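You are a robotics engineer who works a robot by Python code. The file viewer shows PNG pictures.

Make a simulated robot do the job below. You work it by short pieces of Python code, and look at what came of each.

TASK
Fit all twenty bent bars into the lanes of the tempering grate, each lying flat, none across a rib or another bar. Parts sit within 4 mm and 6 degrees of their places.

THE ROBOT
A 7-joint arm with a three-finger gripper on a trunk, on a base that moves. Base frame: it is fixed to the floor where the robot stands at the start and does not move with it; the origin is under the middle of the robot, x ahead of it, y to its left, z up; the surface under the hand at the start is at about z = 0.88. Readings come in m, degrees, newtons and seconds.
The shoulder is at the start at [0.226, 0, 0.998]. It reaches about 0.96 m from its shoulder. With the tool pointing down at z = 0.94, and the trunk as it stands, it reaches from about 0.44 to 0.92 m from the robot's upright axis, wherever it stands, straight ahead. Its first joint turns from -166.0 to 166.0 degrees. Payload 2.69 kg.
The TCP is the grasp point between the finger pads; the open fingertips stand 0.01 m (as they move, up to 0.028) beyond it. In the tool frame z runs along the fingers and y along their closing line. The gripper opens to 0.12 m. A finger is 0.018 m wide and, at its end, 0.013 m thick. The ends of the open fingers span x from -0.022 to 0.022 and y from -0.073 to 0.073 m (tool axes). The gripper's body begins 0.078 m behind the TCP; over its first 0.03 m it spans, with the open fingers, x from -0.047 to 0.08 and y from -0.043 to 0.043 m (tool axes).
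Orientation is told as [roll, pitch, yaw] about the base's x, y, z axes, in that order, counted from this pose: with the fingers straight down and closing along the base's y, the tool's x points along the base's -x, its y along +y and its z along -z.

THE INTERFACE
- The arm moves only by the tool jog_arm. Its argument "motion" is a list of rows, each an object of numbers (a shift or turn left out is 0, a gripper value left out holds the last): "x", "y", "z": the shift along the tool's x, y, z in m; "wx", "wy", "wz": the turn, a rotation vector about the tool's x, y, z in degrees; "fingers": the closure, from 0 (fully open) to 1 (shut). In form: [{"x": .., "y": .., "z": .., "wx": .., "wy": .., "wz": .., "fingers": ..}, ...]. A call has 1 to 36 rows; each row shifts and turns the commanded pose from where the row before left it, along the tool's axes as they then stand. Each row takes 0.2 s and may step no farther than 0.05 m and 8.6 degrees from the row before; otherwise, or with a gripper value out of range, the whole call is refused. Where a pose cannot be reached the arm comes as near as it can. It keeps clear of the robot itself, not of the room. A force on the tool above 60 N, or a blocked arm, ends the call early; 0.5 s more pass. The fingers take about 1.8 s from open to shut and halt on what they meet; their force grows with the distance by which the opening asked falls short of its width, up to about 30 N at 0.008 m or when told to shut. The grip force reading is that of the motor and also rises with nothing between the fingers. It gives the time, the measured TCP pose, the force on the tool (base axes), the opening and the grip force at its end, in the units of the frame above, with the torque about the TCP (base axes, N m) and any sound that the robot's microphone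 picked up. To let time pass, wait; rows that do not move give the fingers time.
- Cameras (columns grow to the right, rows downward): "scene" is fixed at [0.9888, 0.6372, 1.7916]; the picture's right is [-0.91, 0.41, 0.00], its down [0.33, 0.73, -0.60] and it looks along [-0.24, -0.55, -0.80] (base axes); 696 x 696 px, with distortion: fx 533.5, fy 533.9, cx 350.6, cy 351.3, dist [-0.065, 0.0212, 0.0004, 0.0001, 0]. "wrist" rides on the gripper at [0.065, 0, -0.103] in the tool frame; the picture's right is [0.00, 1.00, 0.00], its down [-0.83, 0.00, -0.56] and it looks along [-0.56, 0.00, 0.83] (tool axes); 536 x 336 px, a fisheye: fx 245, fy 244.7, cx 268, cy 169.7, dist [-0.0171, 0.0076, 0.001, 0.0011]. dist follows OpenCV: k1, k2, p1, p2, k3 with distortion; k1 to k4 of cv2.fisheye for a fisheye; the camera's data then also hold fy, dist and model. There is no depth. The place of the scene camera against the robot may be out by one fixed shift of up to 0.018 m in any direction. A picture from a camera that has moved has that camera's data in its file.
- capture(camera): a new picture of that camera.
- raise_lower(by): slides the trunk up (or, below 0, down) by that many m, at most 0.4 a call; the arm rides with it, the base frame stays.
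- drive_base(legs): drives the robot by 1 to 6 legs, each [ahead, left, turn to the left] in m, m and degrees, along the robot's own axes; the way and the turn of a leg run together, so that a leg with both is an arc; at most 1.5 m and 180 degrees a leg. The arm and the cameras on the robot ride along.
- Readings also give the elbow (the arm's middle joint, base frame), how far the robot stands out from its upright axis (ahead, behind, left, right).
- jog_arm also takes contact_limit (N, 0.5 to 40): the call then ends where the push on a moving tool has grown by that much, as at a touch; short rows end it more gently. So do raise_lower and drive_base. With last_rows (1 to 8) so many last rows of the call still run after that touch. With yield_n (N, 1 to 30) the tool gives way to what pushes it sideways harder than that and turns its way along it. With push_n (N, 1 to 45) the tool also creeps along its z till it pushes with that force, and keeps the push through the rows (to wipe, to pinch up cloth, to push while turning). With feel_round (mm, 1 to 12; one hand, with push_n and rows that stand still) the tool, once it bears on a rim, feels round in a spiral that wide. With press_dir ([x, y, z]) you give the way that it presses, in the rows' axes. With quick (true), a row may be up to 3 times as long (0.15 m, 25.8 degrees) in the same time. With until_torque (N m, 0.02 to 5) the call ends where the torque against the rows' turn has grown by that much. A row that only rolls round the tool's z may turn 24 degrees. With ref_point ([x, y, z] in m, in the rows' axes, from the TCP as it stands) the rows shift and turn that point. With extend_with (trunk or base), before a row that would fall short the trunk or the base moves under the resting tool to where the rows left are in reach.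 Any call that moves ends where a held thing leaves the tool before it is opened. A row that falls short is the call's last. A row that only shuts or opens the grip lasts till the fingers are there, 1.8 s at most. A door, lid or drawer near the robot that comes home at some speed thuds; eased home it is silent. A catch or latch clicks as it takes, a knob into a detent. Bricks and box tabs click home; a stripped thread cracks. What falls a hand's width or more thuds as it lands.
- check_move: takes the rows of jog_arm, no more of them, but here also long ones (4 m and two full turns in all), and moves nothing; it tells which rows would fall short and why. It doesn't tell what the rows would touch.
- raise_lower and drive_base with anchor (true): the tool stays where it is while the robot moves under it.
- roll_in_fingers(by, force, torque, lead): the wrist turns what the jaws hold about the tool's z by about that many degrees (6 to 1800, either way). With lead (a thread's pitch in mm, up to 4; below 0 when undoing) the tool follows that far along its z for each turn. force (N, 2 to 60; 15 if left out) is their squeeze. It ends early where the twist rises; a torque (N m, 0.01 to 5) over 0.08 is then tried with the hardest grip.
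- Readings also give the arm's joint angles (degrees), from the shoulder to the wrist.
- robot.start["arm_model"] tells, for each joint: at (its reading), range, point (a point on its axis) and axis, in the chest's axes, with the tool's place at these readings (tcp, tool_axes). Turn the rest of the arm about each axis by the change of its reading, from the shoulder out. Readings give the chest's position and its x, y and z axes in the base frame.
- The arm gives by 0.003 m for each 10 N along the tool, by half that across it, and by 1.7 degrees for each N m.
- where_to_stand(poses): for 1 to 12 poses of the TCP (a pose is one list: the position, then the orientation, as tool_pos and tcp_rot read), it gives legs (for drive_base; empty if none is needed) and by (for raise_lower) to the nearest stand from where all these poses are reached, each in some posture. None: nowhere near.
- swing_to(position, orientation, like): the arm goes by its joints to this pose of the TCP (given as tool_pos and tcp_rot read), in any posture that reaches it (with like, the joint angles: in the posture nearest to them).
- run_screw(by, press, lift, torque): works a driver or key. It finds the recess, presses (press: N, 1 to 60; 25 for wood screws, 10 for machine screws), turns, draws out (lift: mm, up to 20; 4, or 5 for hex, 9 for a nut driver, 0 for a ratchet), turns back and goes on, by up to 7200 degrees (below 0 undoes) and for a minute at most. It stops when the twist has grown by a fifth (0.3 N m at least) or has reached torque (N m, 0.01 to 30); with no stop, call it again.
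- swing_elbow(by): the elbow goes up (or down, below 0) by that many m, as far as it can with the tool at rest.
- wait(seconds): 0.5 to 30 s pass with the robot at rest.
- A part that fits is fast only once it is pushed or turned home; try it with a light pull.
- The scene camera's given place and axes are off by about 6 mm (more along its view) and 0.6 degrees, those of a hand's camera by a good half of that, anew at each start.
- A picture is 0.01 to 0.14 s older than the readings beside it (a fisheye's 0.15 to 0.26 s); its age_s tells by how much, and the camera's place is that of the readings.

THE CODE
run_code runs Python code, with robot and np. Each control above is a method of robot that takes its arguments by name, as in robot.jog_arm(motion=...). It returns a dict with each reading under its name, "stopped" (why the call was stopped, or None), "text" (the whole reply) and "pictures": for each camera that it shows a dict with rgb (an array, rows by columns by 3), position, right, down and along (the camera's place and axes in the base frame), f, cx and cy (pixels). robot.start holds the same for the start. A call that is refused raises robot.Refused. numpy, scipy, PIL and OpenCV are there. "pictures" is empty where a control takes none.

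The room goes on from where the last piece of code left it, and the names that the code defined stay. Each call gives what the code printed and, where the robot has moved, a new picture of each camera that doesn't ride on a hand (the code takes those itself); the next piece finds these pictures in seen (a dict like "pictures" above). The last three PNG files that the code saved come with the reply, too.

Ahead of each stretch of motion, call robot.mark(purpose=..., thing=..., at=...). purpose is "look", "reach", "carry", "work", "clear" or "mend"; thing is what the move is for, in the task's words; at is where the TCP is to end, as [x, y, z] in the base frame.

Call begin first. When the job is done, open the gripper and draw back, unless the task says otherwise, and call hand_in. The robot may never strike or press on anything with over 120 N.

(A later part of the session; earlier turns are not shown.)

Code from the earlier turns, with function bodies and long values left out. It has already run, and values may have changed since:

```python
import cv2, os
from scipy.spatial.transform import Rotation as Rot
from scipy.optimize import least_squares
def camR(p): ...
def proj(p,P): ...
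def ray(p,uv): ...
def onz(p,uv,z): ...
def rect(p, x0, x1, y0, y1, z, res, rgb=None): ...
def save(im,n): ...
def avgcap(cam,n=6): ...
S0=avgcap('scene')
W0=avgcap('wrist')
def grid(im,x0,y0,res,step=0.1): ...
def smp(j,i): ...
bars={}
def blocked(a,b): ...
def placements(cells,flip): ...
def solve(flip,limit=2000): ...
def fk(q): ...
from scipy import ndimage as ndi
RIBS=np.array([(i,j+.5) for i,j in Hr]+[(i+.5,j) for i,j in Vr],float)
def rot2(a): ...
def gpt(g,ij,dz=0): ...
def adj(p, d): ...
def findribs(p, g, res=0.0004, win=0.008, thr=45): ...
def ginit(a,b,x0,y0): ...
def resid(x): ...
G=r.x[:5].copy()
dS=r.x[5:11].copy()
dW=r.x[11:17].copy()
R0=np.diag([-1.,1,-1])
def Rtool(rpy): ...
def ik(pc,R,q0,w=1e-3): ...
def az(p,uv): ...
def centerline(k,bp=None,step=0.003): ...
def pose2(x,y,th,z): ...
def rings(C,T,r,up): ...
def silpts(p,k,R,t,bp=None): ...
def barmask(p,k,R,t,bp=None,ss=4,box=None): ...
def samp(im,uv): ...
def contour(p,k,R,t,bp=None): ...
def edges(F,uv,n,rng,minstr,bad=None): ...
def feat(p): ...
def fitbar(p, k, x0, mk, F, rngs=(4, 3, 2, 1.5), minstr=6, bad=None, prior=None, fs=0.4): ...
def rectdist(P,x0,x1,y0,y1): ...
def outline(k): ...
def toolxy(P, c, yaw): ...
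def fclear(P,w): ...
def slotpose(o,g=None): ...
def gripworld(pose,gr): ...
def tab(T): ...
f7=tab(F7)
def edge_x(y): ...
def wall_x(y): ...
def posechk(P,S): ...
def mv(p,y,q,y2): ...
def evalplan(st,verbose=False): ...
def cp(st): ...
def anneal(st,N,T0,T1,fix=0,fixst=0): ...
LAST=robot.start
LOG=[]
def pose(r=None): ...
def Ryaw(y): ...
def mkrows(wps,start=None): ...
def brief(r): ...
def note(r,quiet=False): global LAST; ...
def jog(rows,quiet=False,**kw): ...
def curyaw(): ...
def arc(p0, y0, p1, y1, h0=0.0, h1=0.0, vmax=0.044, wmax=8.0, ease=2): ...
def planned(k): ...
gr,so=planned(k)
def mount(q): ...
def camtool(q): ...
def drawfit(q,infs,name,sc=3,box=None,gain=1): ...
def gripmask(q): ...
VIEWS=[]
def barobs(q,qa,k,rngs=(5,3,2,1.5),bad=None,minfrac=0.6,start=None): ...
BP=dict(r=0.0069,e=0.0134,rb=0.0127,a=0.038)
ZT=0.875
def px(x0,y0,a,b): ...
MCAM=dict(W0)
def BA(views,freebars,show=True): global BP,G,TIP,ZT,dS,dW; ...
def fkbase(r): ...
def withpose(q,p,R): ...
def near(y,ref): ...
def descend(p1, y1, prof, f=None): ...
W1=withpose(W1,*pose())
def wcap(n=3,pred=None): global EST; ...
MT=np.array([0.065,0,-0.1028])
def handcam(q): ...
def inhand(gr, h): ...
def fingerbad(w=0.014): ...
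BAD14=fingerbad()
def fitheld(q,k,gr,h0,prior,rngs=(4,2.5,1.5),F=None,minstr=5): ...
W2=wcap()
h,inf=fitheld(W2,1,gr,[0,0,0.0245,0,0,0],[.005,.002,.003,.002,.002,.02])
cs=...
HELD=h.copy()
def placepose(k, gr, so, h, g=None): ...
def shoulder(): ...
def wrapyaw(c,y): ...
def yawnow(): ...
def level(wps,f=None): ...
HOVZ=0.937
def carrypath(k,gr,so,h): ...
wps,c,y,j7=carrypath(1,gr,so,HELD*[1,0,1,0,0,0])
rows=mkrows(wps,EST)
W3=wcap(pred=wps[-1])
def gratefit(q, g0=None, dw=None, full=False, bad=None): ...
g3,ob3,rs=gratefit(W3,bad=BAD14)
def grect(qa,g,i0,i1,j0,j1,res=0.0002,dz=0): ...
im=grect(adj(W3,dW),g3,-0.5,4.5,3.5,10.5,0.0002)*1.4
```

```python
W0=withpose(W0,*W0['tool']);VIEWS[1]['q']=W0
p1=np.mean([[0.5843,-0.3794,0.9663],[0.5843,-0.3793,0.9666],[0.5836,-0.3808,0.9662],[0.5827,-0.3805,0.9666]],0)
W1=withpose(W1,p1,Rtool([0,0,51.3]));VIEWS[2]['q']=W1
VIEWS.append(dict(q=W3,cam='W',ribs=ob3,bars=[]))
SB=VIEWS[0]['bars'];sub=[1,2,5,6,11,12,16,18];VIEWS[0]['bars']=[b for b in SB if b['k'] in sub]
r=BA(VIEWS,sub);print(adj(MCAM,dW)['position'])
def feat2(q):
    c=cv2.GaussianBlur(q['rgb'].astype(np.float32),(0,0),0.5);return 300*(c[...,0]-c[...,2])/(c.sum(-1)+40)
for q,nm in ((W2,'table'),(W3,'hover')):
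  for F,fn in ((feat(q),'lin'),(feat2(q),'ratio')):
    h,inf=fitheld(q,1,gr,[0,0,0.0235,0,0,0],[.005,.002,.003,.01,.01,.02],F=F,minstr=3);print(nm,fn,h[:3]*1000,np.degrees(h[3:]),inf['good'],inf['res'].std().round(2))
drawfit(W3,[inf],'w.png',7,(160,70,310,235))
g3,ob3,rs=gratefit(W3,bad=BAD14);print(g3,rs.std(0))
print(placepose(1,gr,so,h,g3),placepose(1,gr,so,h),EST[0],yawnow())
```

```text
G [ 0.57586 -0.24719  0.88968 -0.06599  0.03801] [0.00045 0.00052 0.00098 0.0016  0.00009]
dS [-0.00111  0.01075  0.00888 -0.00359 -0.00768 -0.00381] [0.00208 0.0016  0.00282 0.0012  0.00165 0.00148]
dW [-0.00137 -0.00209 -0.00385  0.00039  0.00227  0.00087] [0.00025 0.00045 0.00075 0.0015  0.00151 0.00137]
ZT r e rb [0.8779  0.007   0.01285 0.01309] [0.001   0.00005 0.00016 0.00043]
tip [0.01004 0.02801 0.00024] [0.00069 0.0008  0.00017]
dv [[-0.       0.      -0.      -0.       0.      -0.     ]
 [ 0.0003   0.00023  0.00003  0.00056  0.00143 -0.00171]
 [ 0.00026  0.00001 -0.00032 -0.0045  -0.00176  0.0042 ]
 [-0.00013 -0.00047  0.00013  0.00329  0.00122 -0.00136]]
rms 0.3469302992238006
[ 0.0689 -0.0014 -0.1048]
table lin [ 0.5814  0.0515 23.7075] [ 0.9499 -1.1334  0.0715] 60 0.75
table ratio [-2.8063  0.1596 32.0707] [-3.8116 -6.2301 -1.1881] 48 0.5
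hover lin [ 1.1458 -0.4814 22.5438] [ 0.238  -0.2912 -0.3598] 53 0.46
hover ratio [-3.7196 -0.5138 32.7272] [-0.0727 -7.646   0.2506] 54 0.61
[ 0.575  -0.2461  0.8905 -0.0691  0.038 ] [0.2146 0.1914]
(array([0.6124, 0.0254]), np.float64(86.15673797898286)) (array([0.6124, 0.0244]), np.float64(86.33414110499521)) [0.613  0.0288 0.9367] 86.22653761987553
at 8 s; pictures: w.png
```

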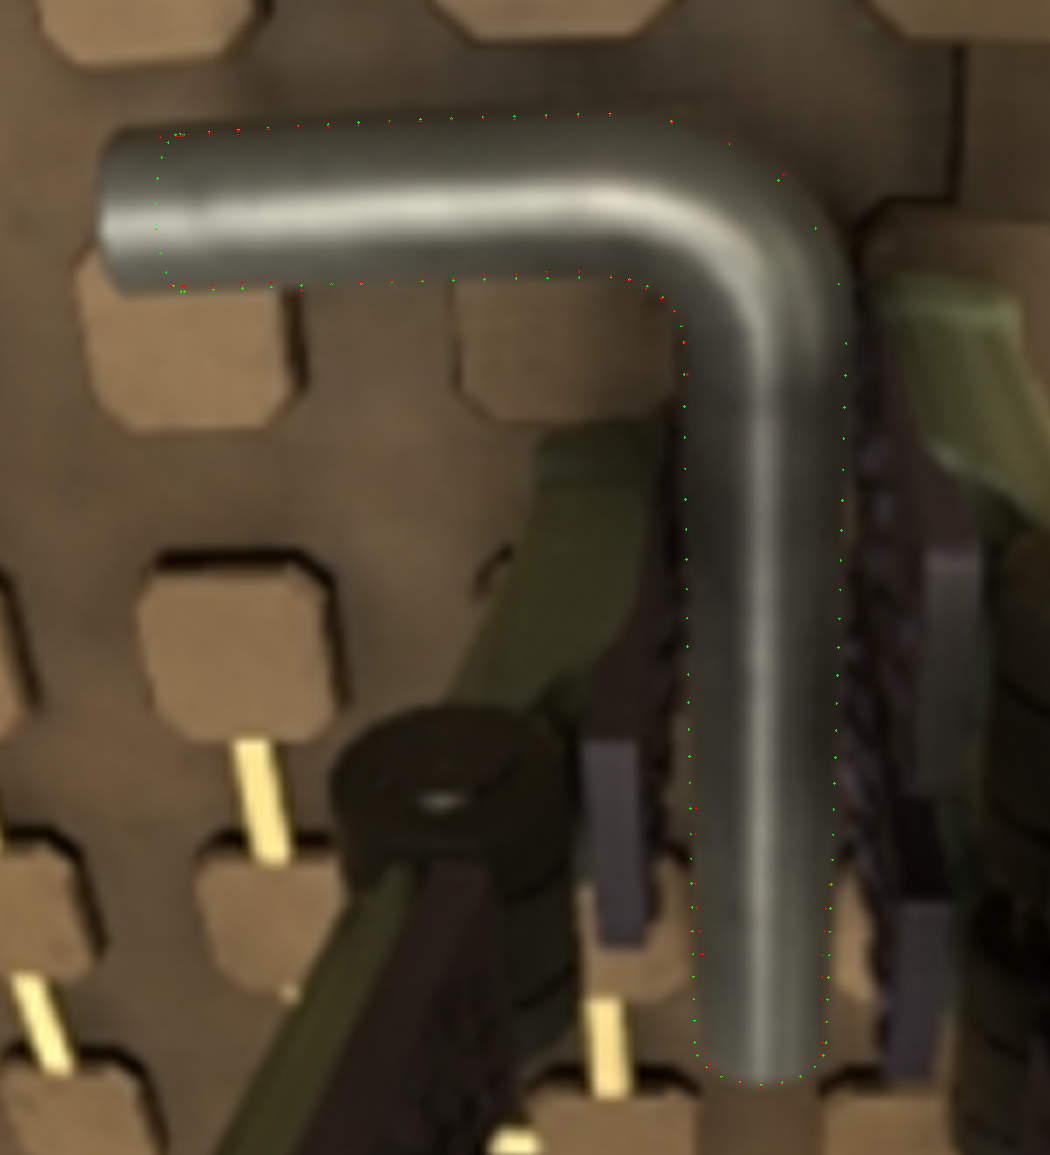

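```python
def edges(F,uv,n,rng,minstr,bad=None):
    s=np.arange(-rng,rng+1e-6,0.25)
    Q=uv[:,None]+s[None,:,None]*n[:,None]
    g=samp(F,Q+0.75*n[:,None])-samp(F,Q-0.75*n[:,None])
    if g.ndim==3:
        ch,lu=g[...,0],g[...,1]
        g=ch+(0.6*np.maximum(lu,0) if rng>2.2 else 0.8*np.maximum(lu,-0.6*lu))
    g=ndi.gaussian_filter1d(g,1.2,axis=1,mode='nearest')
    j=np.argmax(g*(1-0.25*(s/rng)**2),1);ar=np.arange(len(j))
    for _ in range(4):
        jj=np.clip(j,1,len(s)-2);j=jj+np.argmax(np.stack([g[ar,jj-1],g[ar,jj],g[ar,jj+1]]),0)-1
    ok=(j>0)&(j<len(s)-1);j=np.clip(j,1,len(s)-2)
    a,b,c=g[ar,j-1],g[ar,j],g[ar,j+1];o=s[j]+0.25*np.clip(0.5*(a-c)/(a-2*b+c-1e-9),-1,1)
    ok&=b>minstr
    E=uv+o[:,None]*n
    ok&=(E[:,0]>2)&(E[:,1]>2)&(E[:,0]<F.shape[1]-3)&(E[:,1]<F.shape[0]-3)
    if bad is not None: ok&=samp(bad.astype(np.float32),E)<0.1
    return ok,E
def feat(p):
    c=p['rgb'].astype(np.float32)
    return np.ascontiguousarray(np.stack([c[...,0]-0.7*c[...,1]-0.35*c[...,2],c@np.float32([.299,.587,.114])],-1))
for q,nm in ((W2,'table'),(W3,'hover')):
    h,inf=fitheld(q,1,gr,[0,0,0.0235,0,0,0],[.005,.002,.003,.01,.01,.02],rngs=(4,2.5,1.75,1.5),minstr=7);print(nm,h[:3]*1000,np.degrees(h[3:]),inf['good'],inf['res'].std().round(2))
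drawfit(W3,[inf],'w.png',7,(160,70,310,235))
print(placepose(1,gr,so,h,g3),placepose(1,gr,so,h),EST[0],yawnow())
```

```text
table [ 1.1254 -0.706  22.7344] [-0.2882 -0.6779 -0.6045] 64 0.4
hover [ 1.0485 -0.6392 22.447 ] [-0.2777 -0.4698 -0.4441] 57 0.28
(array([0.6126, 0.0301]), np.float64(85.59803848113096)) (array([0.6125, 0.0291]), np.float64(85.77544160714332)) [0.613  0.0288 0.9367] 86.22653761987553
at 8 s; pictures: w.png
```

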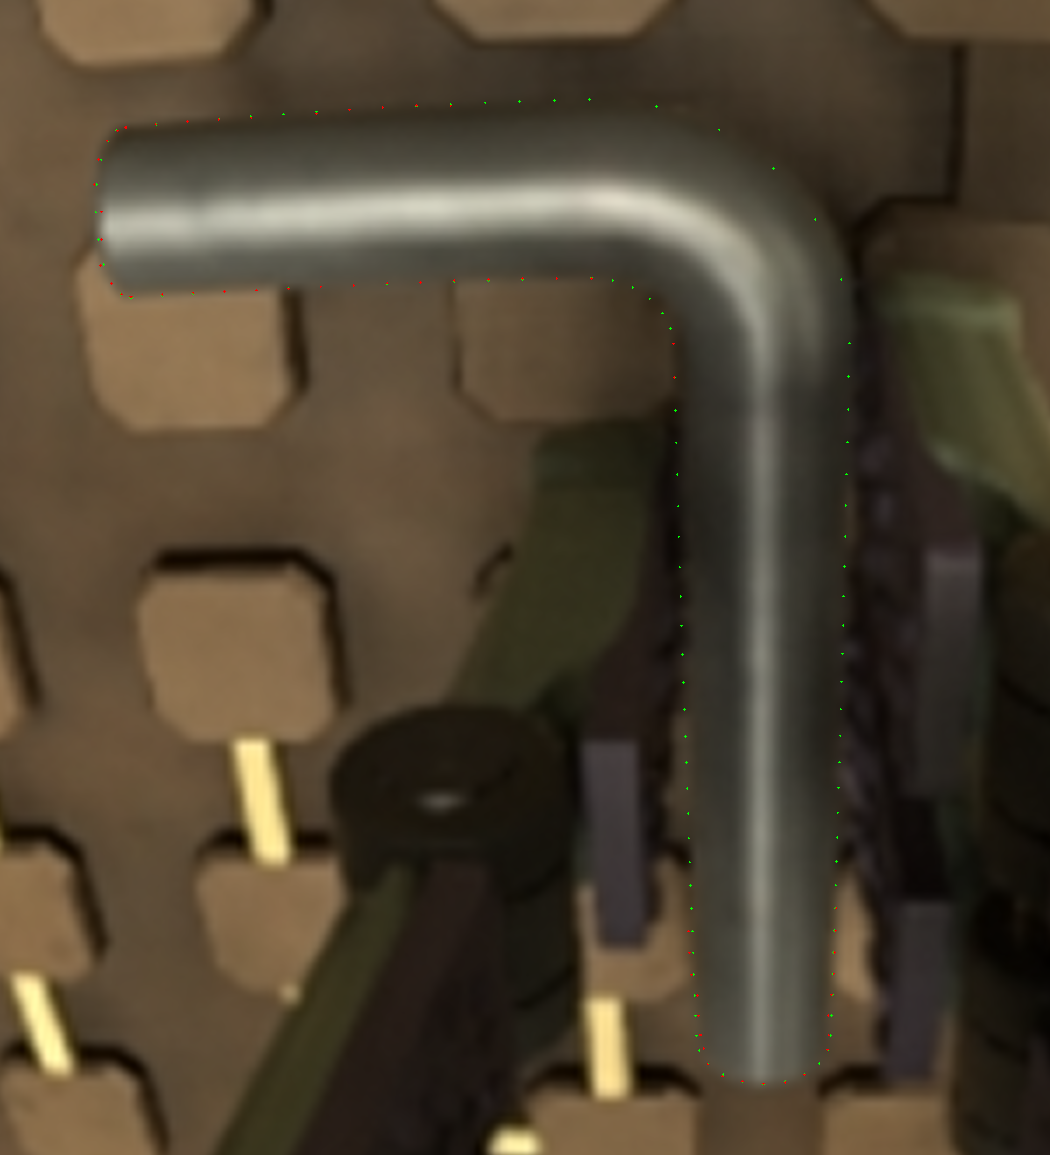

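```python
def descend(p1,y1,prof,f=None):
    p0,R0_=EST;R1=Ryaw(y1);rv=Rot.from_matrix(R1@R0_.T).as_rotvec();w=[]
    for sz,sh in prof:
        p=p0+(p1-p0)*[sh,sh,sz];w.append((p,Rot.from_rotvec(rv*sh).as_matrix()@R0_,f))
    return w
c,y=placepose(1,gr,so,h,g3);tgt=np.r_[c,g3[2]+0.028-0.001]
wps=descend(tgt,near(y,yawnow()),[(0.25,0.6),(0.5,1),(0.7,1),(0.85,1),(0.95,1),(1,1)])
robot.mark(purpose='carry',thing='bent bar',at=[float(a) for a in tgt])
r=jog(mkrows(wps,EST),contact_limit=6)
W4=wcap(pred=wps[-1]);print(tgt,W4['raw'])
g4,ob4,rs=gratefit(W4,bad=BAD14);h4,inf=fitheld(W4,1,gr,h,[.005,.002,.003,.01,.01,.02],rngs=(2,1.5),minstr=7)
print(g4,len(ob4),h4[:3]*1000,np.degrees(h4[3:]),placepose(1,gr,so,h4,g4),EST[0],yawnow())
save(cv2.resize(W4['rgb'],None,fx=3,fy=3,interpolation=cv2.INTER_CUBIC)*1.2,'w.png')
```

```text
t9.6 pos [0.614, 0.0314, 0.9203] rot [0.2, -0.1, 85.5] F [0.6, 0.7, 1.6] T [0.01, -0.08, 0.0] open 0.0142 gf 27.0 q [-67.3, 103.6, 72.4, 120.1, 69.2, 98.0, 38.2] elb [0.3897, 0.3065, 1.0943] trunk 0.038 stop=None
   extra {"joints allow a turn about the tool's z of": [140.0, -100.0]}
[0.6126 0.0301 0.9175] (array([0.614 , 0.0314, 0.9203]), array([0.6148, 0.0313, 0.9192]))
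[ 0.5765 -0.2459  0.8902 -0.0669  0.038 ] 21 [ 1.2393 -0.144  22.0735] [ 1.6631 -0.2887  0.1779] (array([0.614 , 0.0305]), np.float64(86.35143745581406)) [0.6144 0.0313 0.9198] 85.44210707014207
at 10 s; pictures: scene, w.png
```

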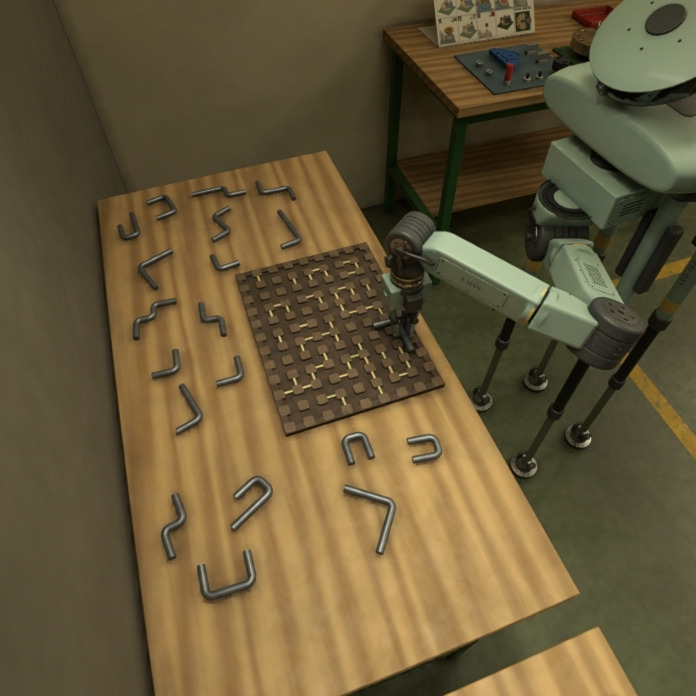

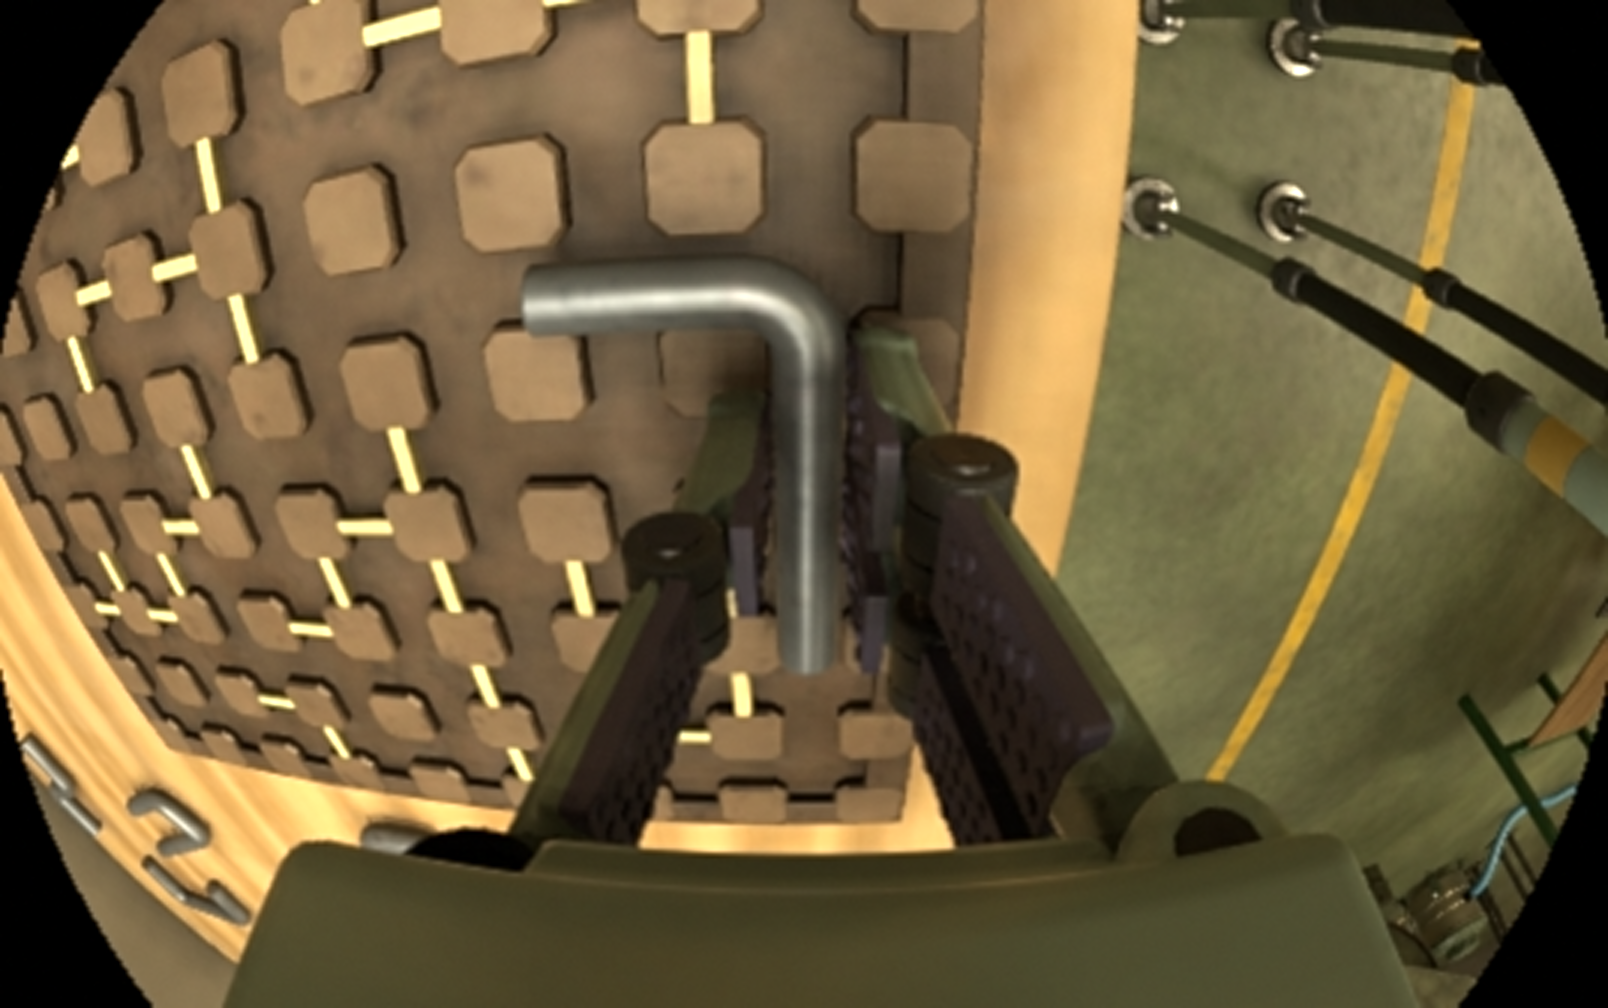

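```python
robot.mark(purpose='clear',thing='bent bar',at=[float(a) for a in EST[0]])
r=jog([dict(fingers=0.83)])
W5=wcap(pred=EST)
BAD20=fingerbad(0.0205)
g5,ob5,rs=gratefit(W5,bad=BAD20)
def seated(q,k,so,g,bad,z0=None):
    sp=slotpose(so,g);x0=np.r_[sp,g[2]+0.002 if z0 is None else z0,0,0];com=np.r_[bars[k]['com'],0]
    def mk(x):
        R,t=pose2(x[0],x[1],x[2],x[3]);T=Rot.from_rotvec([x[4],x[5],0]).as_matrix();return T@R,t+R@com-T@R@com,BP
    x,inf=fitbar(adj(q,dW),k,x0,mk,feat(q),rngs=(4,2.5,1.75,1.5),minstr=7,bad=bad,prior=[.004,.004,.05,.004,.02,.02])
    d=(x[:2]+rot2(x[2])@com[:2])-(sp[:2]+rot2(sp[2])@com[:2])
    print('bar',k,'off mm',(d*1000).round(1),'yaw',np.degrees(x[2]-sp[2]).round(1),'centre over rib top mm',((x[3]-g[2])*1000).round(1),'tilt',np.degrees(x[4:]).round(1),'pts',(np.abs(inf['res'])<.6).sum(),'/',len(inf['uv']))
    return x,inf
x,inf=seated(W5,1,so,g5,BAD20);print(g5,EST[0])
drawfit(W5,[inf],'w.png',5,(130,20,370,250),1.2);
```

```text
t10.2 pos [0.6139, 0.0315, 0.9207] rot [-0.1, 0.0, 85.4] F [1.7, 0.3, 6.6] T [-0.02, -0.03, -0.01] open 0.0194 gf 0.2 q [-67.4, 103.6, 72.3, 120.2, 69.2, 97.9, 38.1] elb [0.3921, 0.3078, 1.0934] trunk 0.038 stop=None
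   extra {'mean force': [1.45, 0.67, 4.71], "joints allow a turn about the tool's z of": [140.0, -100.0]}
bar 1 off mm [1.5 1.3] yaw -0.2 centre over rib top mm 1.3 tilt [1.1 0.1] pts 55 / 116
[ 0.5751 -0.2458  0.8896 -0.0717  0.038 ] [0.6143 0.0314 0.92  ]
at 10 s; pictures: scene, w.png
```

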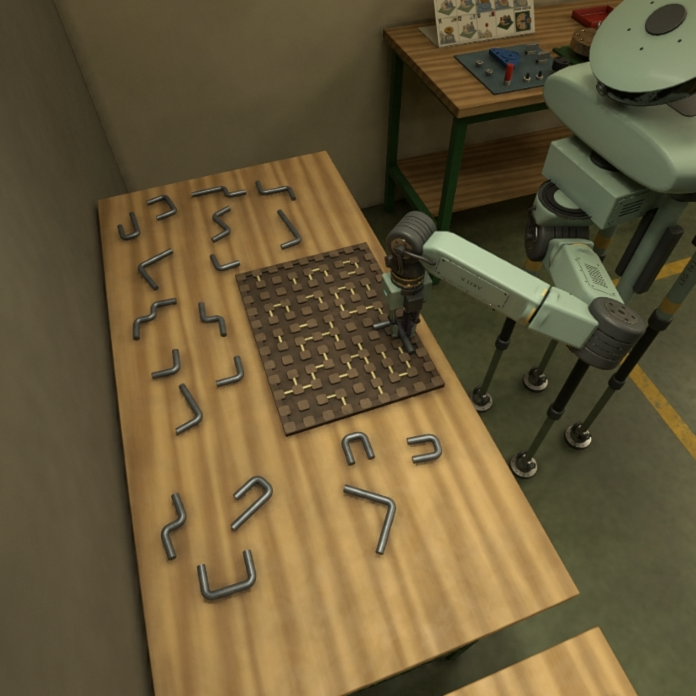

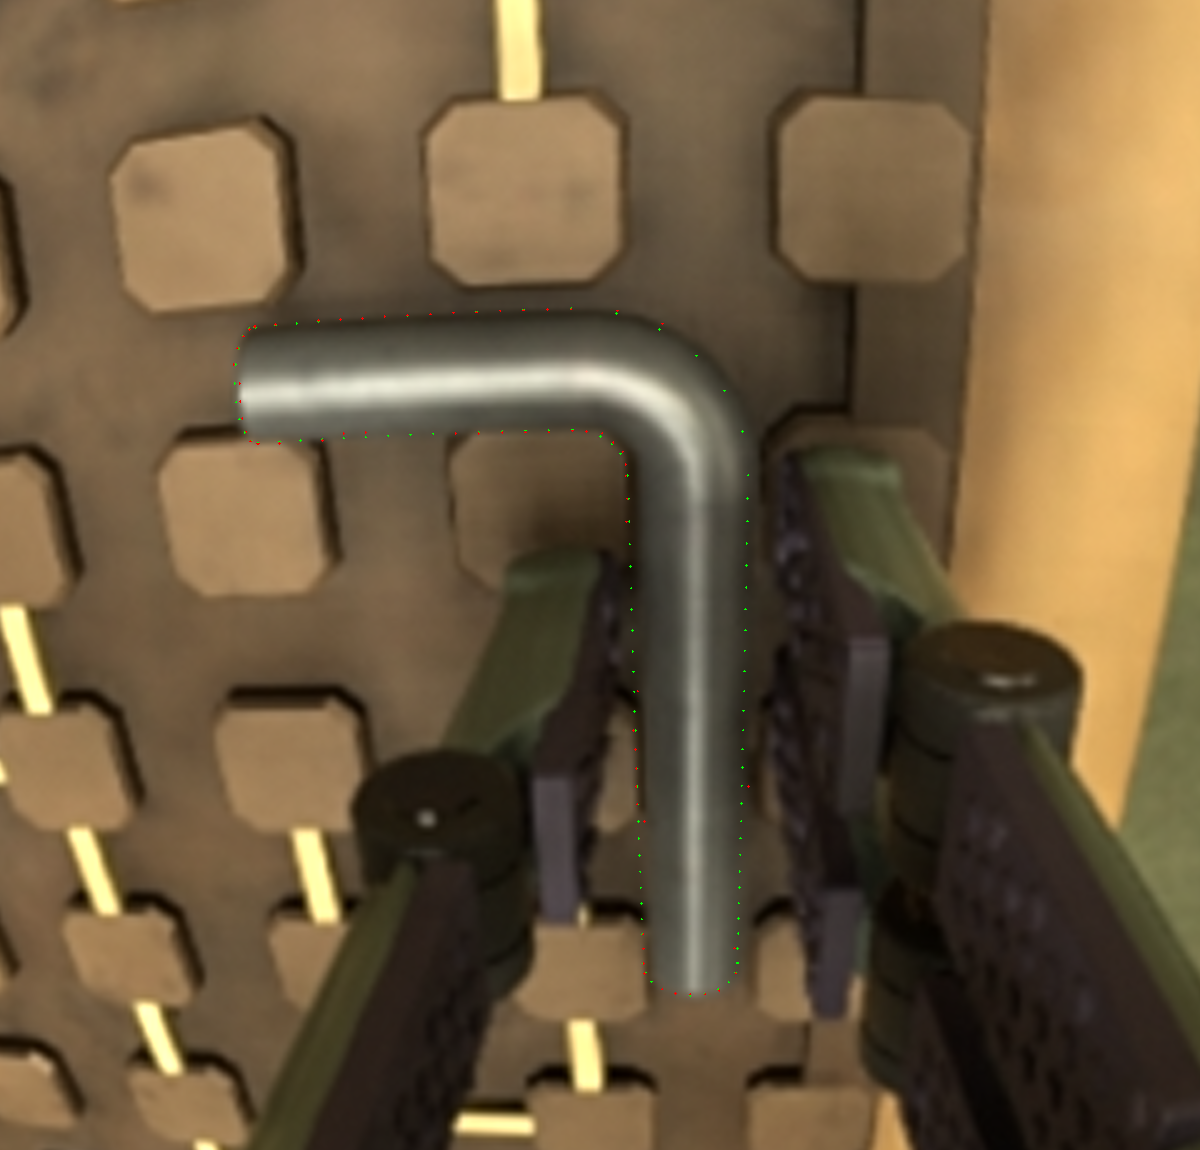

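```python
TIPEFF=0.0298;GRIPH=0.0035;PICKZ=0.958;DONE={1:(gr,so)}
def refit_scene(S,ks):
    Sa=adj(S,dS)
    for k in ks:
        inf=barobs(S,Sa,k,(2.5,1.75,1.2));d=inf['x']-bars[k]['pose'];bars[k]['pose']=inf['x']
        print(k,(d[:2]*1000).round(1),np.degrees(d[2]).round(1),round(inf['good'],2),end=' | ')
    print()
refit_scene(S0,[k for k in bars if k not in DONE])
def chk(rows):
    t=robot.check_move(motion=rows)['text']
    if t!='every row is in reach': raise RuntimeError(t)
def to_bar(k,release=False,lift=True):
    global Q,FIT
    gr,so=planned(k);c,y=gripworld(bars[k]['pose'],gr);y,j7=wrapyaw(c,np.degrees(y));p0=EST[0];y0=yawnow();up=np.array([0,0,1.])
    pre=[(p0+up*0.010,y0),(p0+up*0.028,y0)] if lift else []
    w=pre+arc(pre[-1][0] if lift else p0,y0,np.r_[c,PICKZ],y,0.03 if lift else 0,0.035)
    w=level(w);f=1-(gr['w']+0.001)/0.12
    w=[(a,b,f if i>=(3 if lift else 0) else None) for i,(a,b,_) in enumerate(w)]
    rows=mkrows(w,EST)
    if release: rows=[dict(fingers=0.83)]+rows
    chk(rows)
    n0=(3 if release else 2) if lift else 0
    robot.mark(purpose='reach',thing='bent bar',at=[float(c[0]),float(c[1]),float(ZT+TIPEFF+GRIPH)])
    r=jog(rows)
    if r['stopped']: raise RuntimeError(r['stopped'])
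    Q=wcap(pred=w[-1]);FIT=look_bar(k)
def look_bar(k):
    qa=adj(Q,dW);bad=fingerbad(LAST['opening'])
    inf=barobs(Q,qa,k,(9,6,4,2.5,1.75,1.5),bad=bad)
    gr,so=planned(k);c,y=gripworld(inf['x'],gr)
    print('bar',k,'grip point off mm',((c-EST[0][:2])*1000).round(1),'yaw off',round(near(np.degrees(y),yawnow())-yawnow(),1),'good',round(inf['good'],2),'used',len(inf['idx']),'rms',inf['res'].std().round(2))
    return inf
to_bar(19)
drawfit(Q,[FIT],'w.png',3);
```

```text
2 [-0.   0.5] -0.0 0.91 | 3 [-0.3  1.5] -0.1 0.92 | 4 [-0.2  2.9] -0.4 0.79 | 5 [ 0.3 -0.1] -0.2 0.91 | 6 [0.1 0.7] -0.2 0.75 | 7 [-1.5  2.1] -0.8 0.81 | 8 [-1.1  2.3] 0.0 0.94 | 9 [-1.1  1.3] -0.1 0.84 | 10 [-1.4  0.8] -0.3 0.98 | 11 [-0.2  0.2] -0.0 0.97 | 12 [-0.1 -0. ] -0.3 0.94 | 13 [-0.9  0.1] -0.0 0.97 | 14 [-0.8 -0.2] 0.3 0.9 | 15 [-0.9 -0.5] -0.2 0.9 | 16 [-0. -0.] 0.1 0.98 | 17 [-1.1 -0.5] -0.1 0.93 | 18 [ 0.  -0.1] -0.1 0.97 | 19 [-0.3 -0.5] 0.0 0.94 | 20 [-0.7 -0.5] -0.2 0.94 | 
t12.7 pos [0.7884, 0.2447, 0.9547] rot [0.2, 0.3, 84.0] F [0.0, -0.1, 0.3] T [0.04, 0.02, -0.02] open 0.0252 gf 0.0 q [-57.4, 105.5, 81.6, 65.1, 78.8, 104.0, 85.8] elb [0.4415, 0.2705, 1.0979] trunk 0.038 stop=None
   extra {"joints allow a turn about the tool's z of": [80.0, -260.0]}
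bar 19 grip point off mm [ 2.8 -0.3] yaw off -0.2 good 0.81 used 103 rms 0.25
at 13 s; pictures: scene, w.png
```

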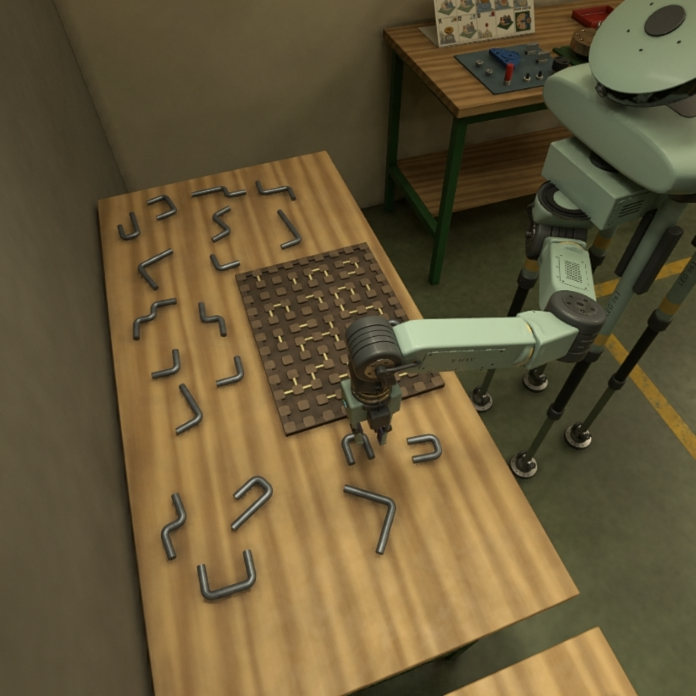

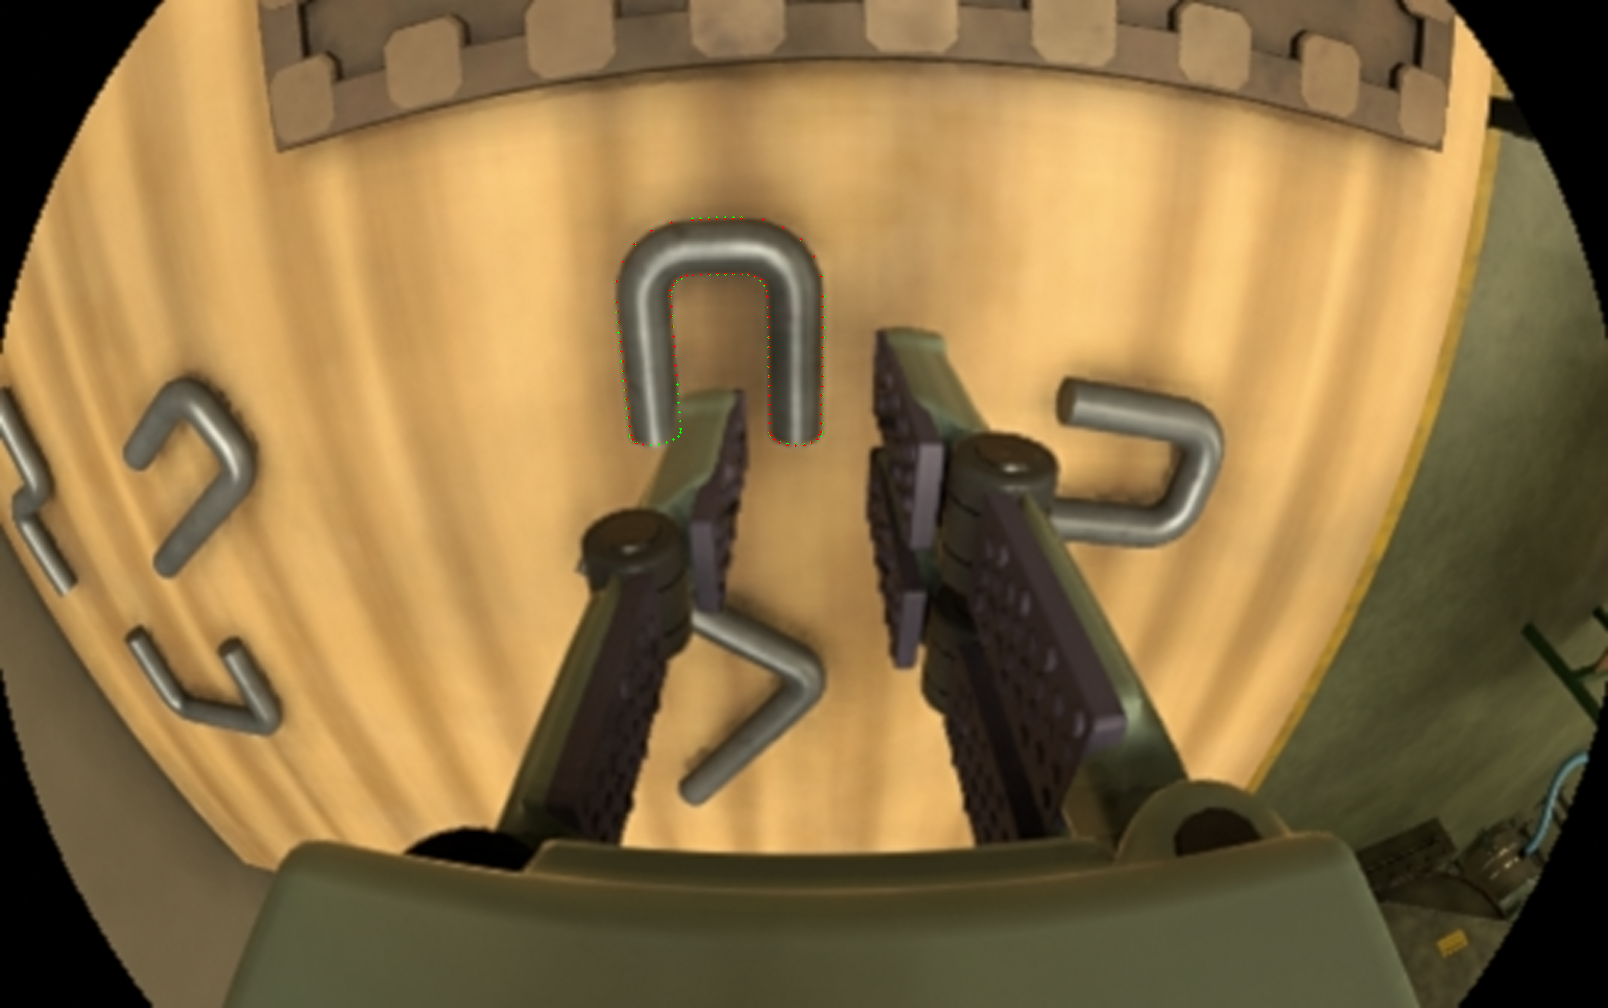

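```python
HP=[.005,.0005,.002,.006,.006,.008]
def grip(k):
    global Q,HELD,HF,CMD
    gr,so=planned(k);c,y=gripworld(FIT['x'],gr);y=near(np.degrees(y),yawnow());tgt=np.r_[c,ZT+TIPEFF+GRIPH]
    assert FIT['good']>0.5 and np.linalg.norm(c-EST[0][:2])<0.012
    bars[k]['pose']=FIT['x'].copy()
    w=descend(tgt,y,[(0.27,0.7),(0.62,1),(0.9,1),(1,1)])
    robot.mark(purpose='reach',thing='bent bar',at=[float(a) for a in tgt])
    r=jog(mkrows(w,EST)+[dict(fingers=0.96)])
    if r['stopped']: raise RuntimeError(r['stopped'])
    Q=wcap(pred=w[-1])
    HELD,HF=fitheld(Q,k,gr,[0,-0.0004,EST[0][2]-ZT-0.007,0,0,0],HP,rngs=(5,3,1.75,1.5),minstr=7)
    print('held',(HELD[:3]*1000).round(1),np.degrees(HELD[3:]).round(1),HF['good'],HF['res'].std().round(2),'z',EST[0][2].round(4))
    assert 0.0115<r['opening']<0.0165
grip(19)
drawfit(Q,[HF],'w.png',5,(130,20,370,250),1.2);
```

```text
t14.8 pos [0.7906, 0.2447, 0.9135] rot [-0.1, -0.3, 83.5] F [-0.5, 0.3, -0.2] T [0.02, -0.01, 0.0] open 0.0139 gf 27.6 q [-58.7, 102.4, 83.5, 69.0, 81.0, 100.3, 84.7] elb [0.4369, 0.2802, 1.0759] trunk 0.038 stop=None
   extra {"joints allow a turn about the tool's z of": [80.0, -260.0]}
held [ 0.7 -0.1 26.9] [-0.2 -0.2 -0.1] 50 0.35 z 0.9124
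at 15 s; pictures: scene, w.png
```

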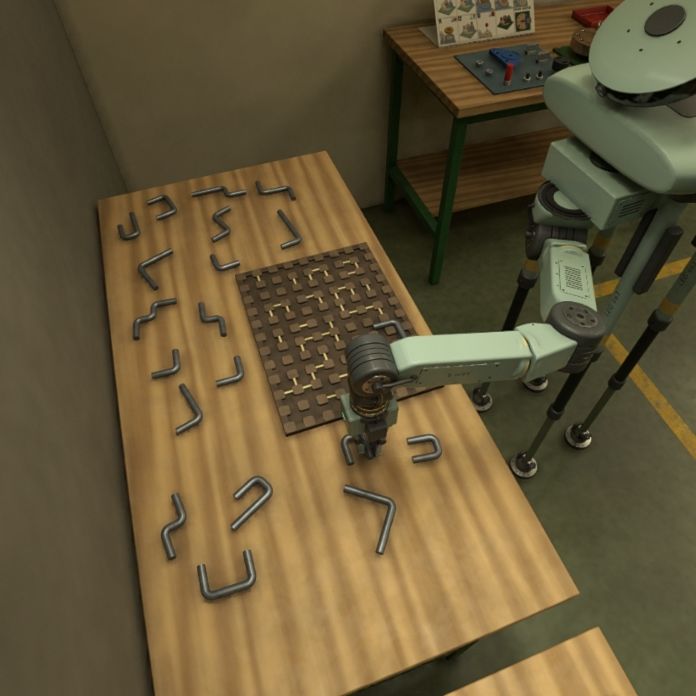

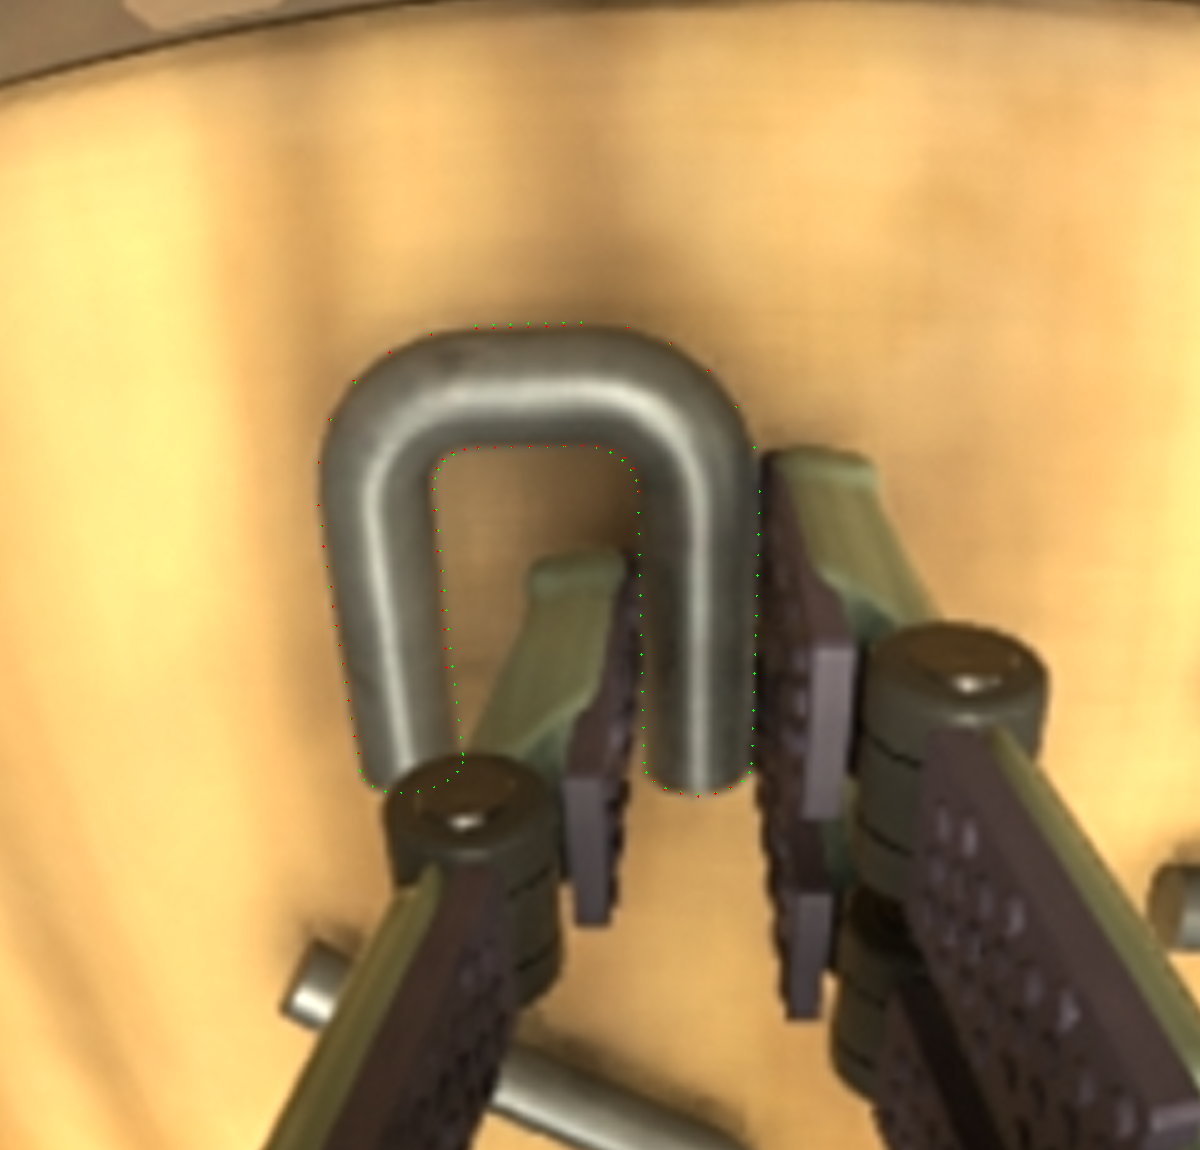

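```python
for l in LOG: print(((fkbase(l)[0]-l['tool_pos'])*1000).round(1),(fkbase(l)[1]-l['tcp_rot']).round(2))
GRIPH=0.0018
tgt=EST[0]-[0,0,0.0025];Rk=EST[1]
robot.mark(purpose='mend',thing='bent bar',at=[float(a) for a in tgt])
r=jog([dict(fingers=0.85),dict(z=0.0025),dict(fingers=0.96)])
Q=wcap(pred=(tgt,Rk));k=19;gr,so=planned(k)
HELD,HF=fitheld(Q,k,gr,[0,-0.0004,EST[0][2]-ZT-0.007,0,0,0],HP,rngs=(5,3,1.75,1.5),minstr=7)
print('held',(HELD[:3]*1000).round(1),np.degrees(HELD[3:]).round(1),HF['good'],HF['res'].std().round(2),'z',EST[0][2].round(4),Q['raw'])
drawfit(Q,[HF],'w.png',5,(130,20,370,250),1.2);
```

```text
[-0.3  0.8 -0.3] [0.07 0.07 0.01]
[-0.4  0.7 -0.1] [-0.04  0.08 -0.02]
[0.1 2.8 0.1] [0.18 0.04 0.  ]
[ 1.3  1.6 -1.1] [-0.07  0.15  0.02]
[ 1.1 -1.2 -1.1] [-0.05  0.01 -0.06]
[ 1.  -1.4 -1.1] [ 0.1  -0.02  0.12]
[ 2.3 -0.9  1.5] [-0.08  0.01 -0.06]
[ 2.2 -0.2  0.3] [-0.02 -0.1   0.01]
t16.2 pos [0.7918, 0.2428, 0.9114] rot [-0.1, -0.3, 83.5] F [0.2, 0.5, 2.9] T [-0.02, -0.01, 0.04] open 0.0139 gf 25.4 q [-58.7, 102.3, 83.6, 69.2, 81.0, 100.2, 84.6] elb [0.4367, 0.2837, 1.0745] trunk 0.038 stop=None
   extra {"joints allow a turn about the tool's z of": [80.0, -260.0]}
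held [ 0.5 -0.1 25.7] [-0.5 -0.3 -0.1] 53 0.3 z 0.9109 (array([0.7918, 0.2428, 0.9114]), array([0.7903, 0.2431, 0.9116]))
at 16 s; pictures: scene, w.png
```

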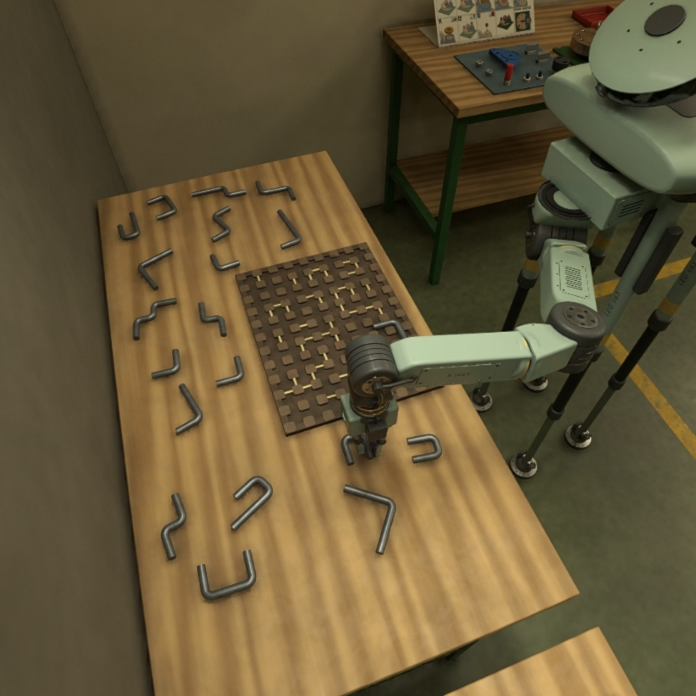

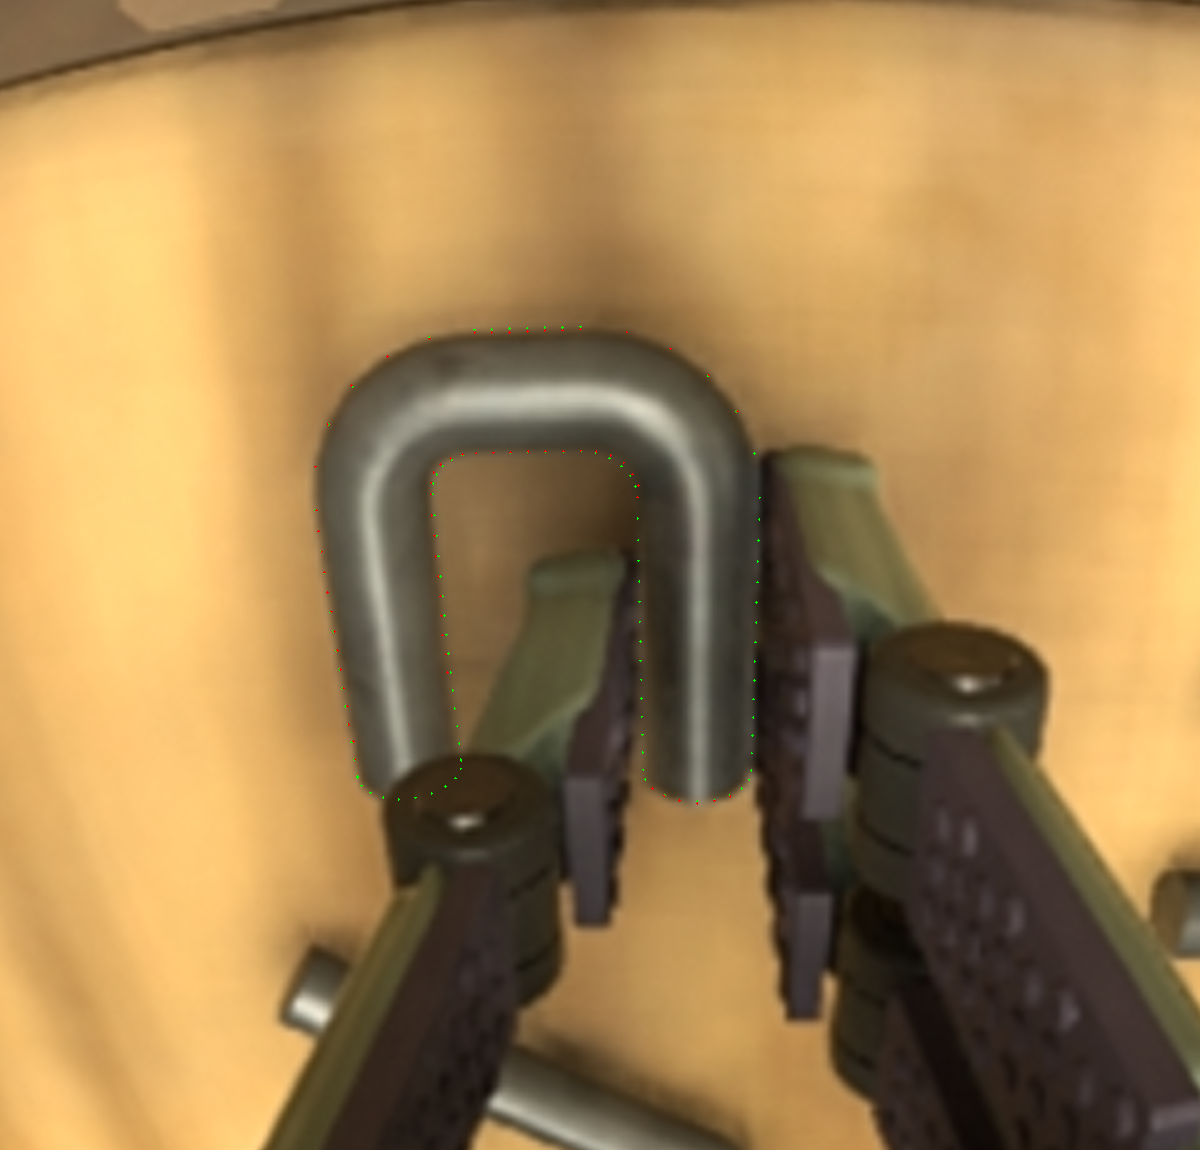

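```python
def heldbad(k,gr,h):
    m,lo=barmask(handcam(Q),k,*inhand(gr,h),BP,1,(np.zeros(2),np.array([536.,336.])))
    return np.maximum(BAD14,cv2.dilate(m,np.ones((7,7),np.uint8)))
GH=[]
def carry(k):
    global Q,HELD,HF,GQ
    gr,so=planned(k);w,c,y,j7=carrypath(k,gr,so,HELD);rows=mkrows(w,EST);chk(rows)
    robot.mark(purpose='carry',thing='bent bar',at=[float(c[0]),float(c[1]),float(G[2]+TIPEFF)])
    r=jog(rows)
    if r['stopped']: raise RuntimeError(r['stopped'])
    Q=wcap(pred=w[-1]);look_place(k)
def look_place(k):
    global HELD,HF,GQ,H0
    gr,so=planned(k);H0=HELD.copy()
    HELD,HF=fitheld(Q,k,gr,H0,[.001,.0005,.001,.02,.012,.006],rngs=(3,2,1.5),minstr=7)
    GQ,ob,rs=gratefit(Q,bad=heldbad(k,gr,HELD));c,y=placepose(k,gr,so,HELD,GQ);c0,y0=placepose(k,gr,so,H0,G)
    GH.append(dict(q=Q,ob=ob,g=GQ.copy()))
    print('held',(HELD[:3]*1000).round(1),np.degrees(HELD[3:]).round(1),HF['good'],HF['res'].std().round(2),'| ribs',len(ob),None if rs is None else rs.std().round(2),'grate z',GQ[2].round(4),'yaw',np.degrees(GQ[3]).round(2),'| corr',((c-EST[0][:2])*1000).round(1),round(near(y,yawnow())-yawnow(),2),'vs map',((c-c0)*1000).round(1),round(near(y,y0)-y0,2))
    HF['ribs']=dict(uv=proj(adj(Q,dW),gpt(GQ,RIBS[[o[0] for o in ob]])),E=np.array([o[1] for o in ob]))
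carry(19)
drawfit(Q,[HF,HF['ribs']],'w.png',3,None,1.1);
```

```text
t19.4 pos [0.6045, -0.1236, 0.9366] rot [0.0, -0.1, 86.0] F [0.5, -0.2, -2.7] T [0.07, 0.02, -0.01] open 0.0139 gf 25.1 q [-45.8, 111.0, 74.4, 117.5, 64.3, 93.4, 18.6] elb [0.483, 0.2163, 1.1375] trunk 0.038 stop=None
   extra {"joints allow a turn about the tool's z of": [160.0, -190.0]}
held [ 0.8 -0.1 25.1] [-0.3 -0.3 -0.4] 39 0.29 | ribs 26 0.2 grate z 0.8882 yaw -3.96 | corr [-1.3 -2. ] -0.45 vs map [-0.4 -1.5] -0.5
at 19 s; pictures: scene, w.png
```

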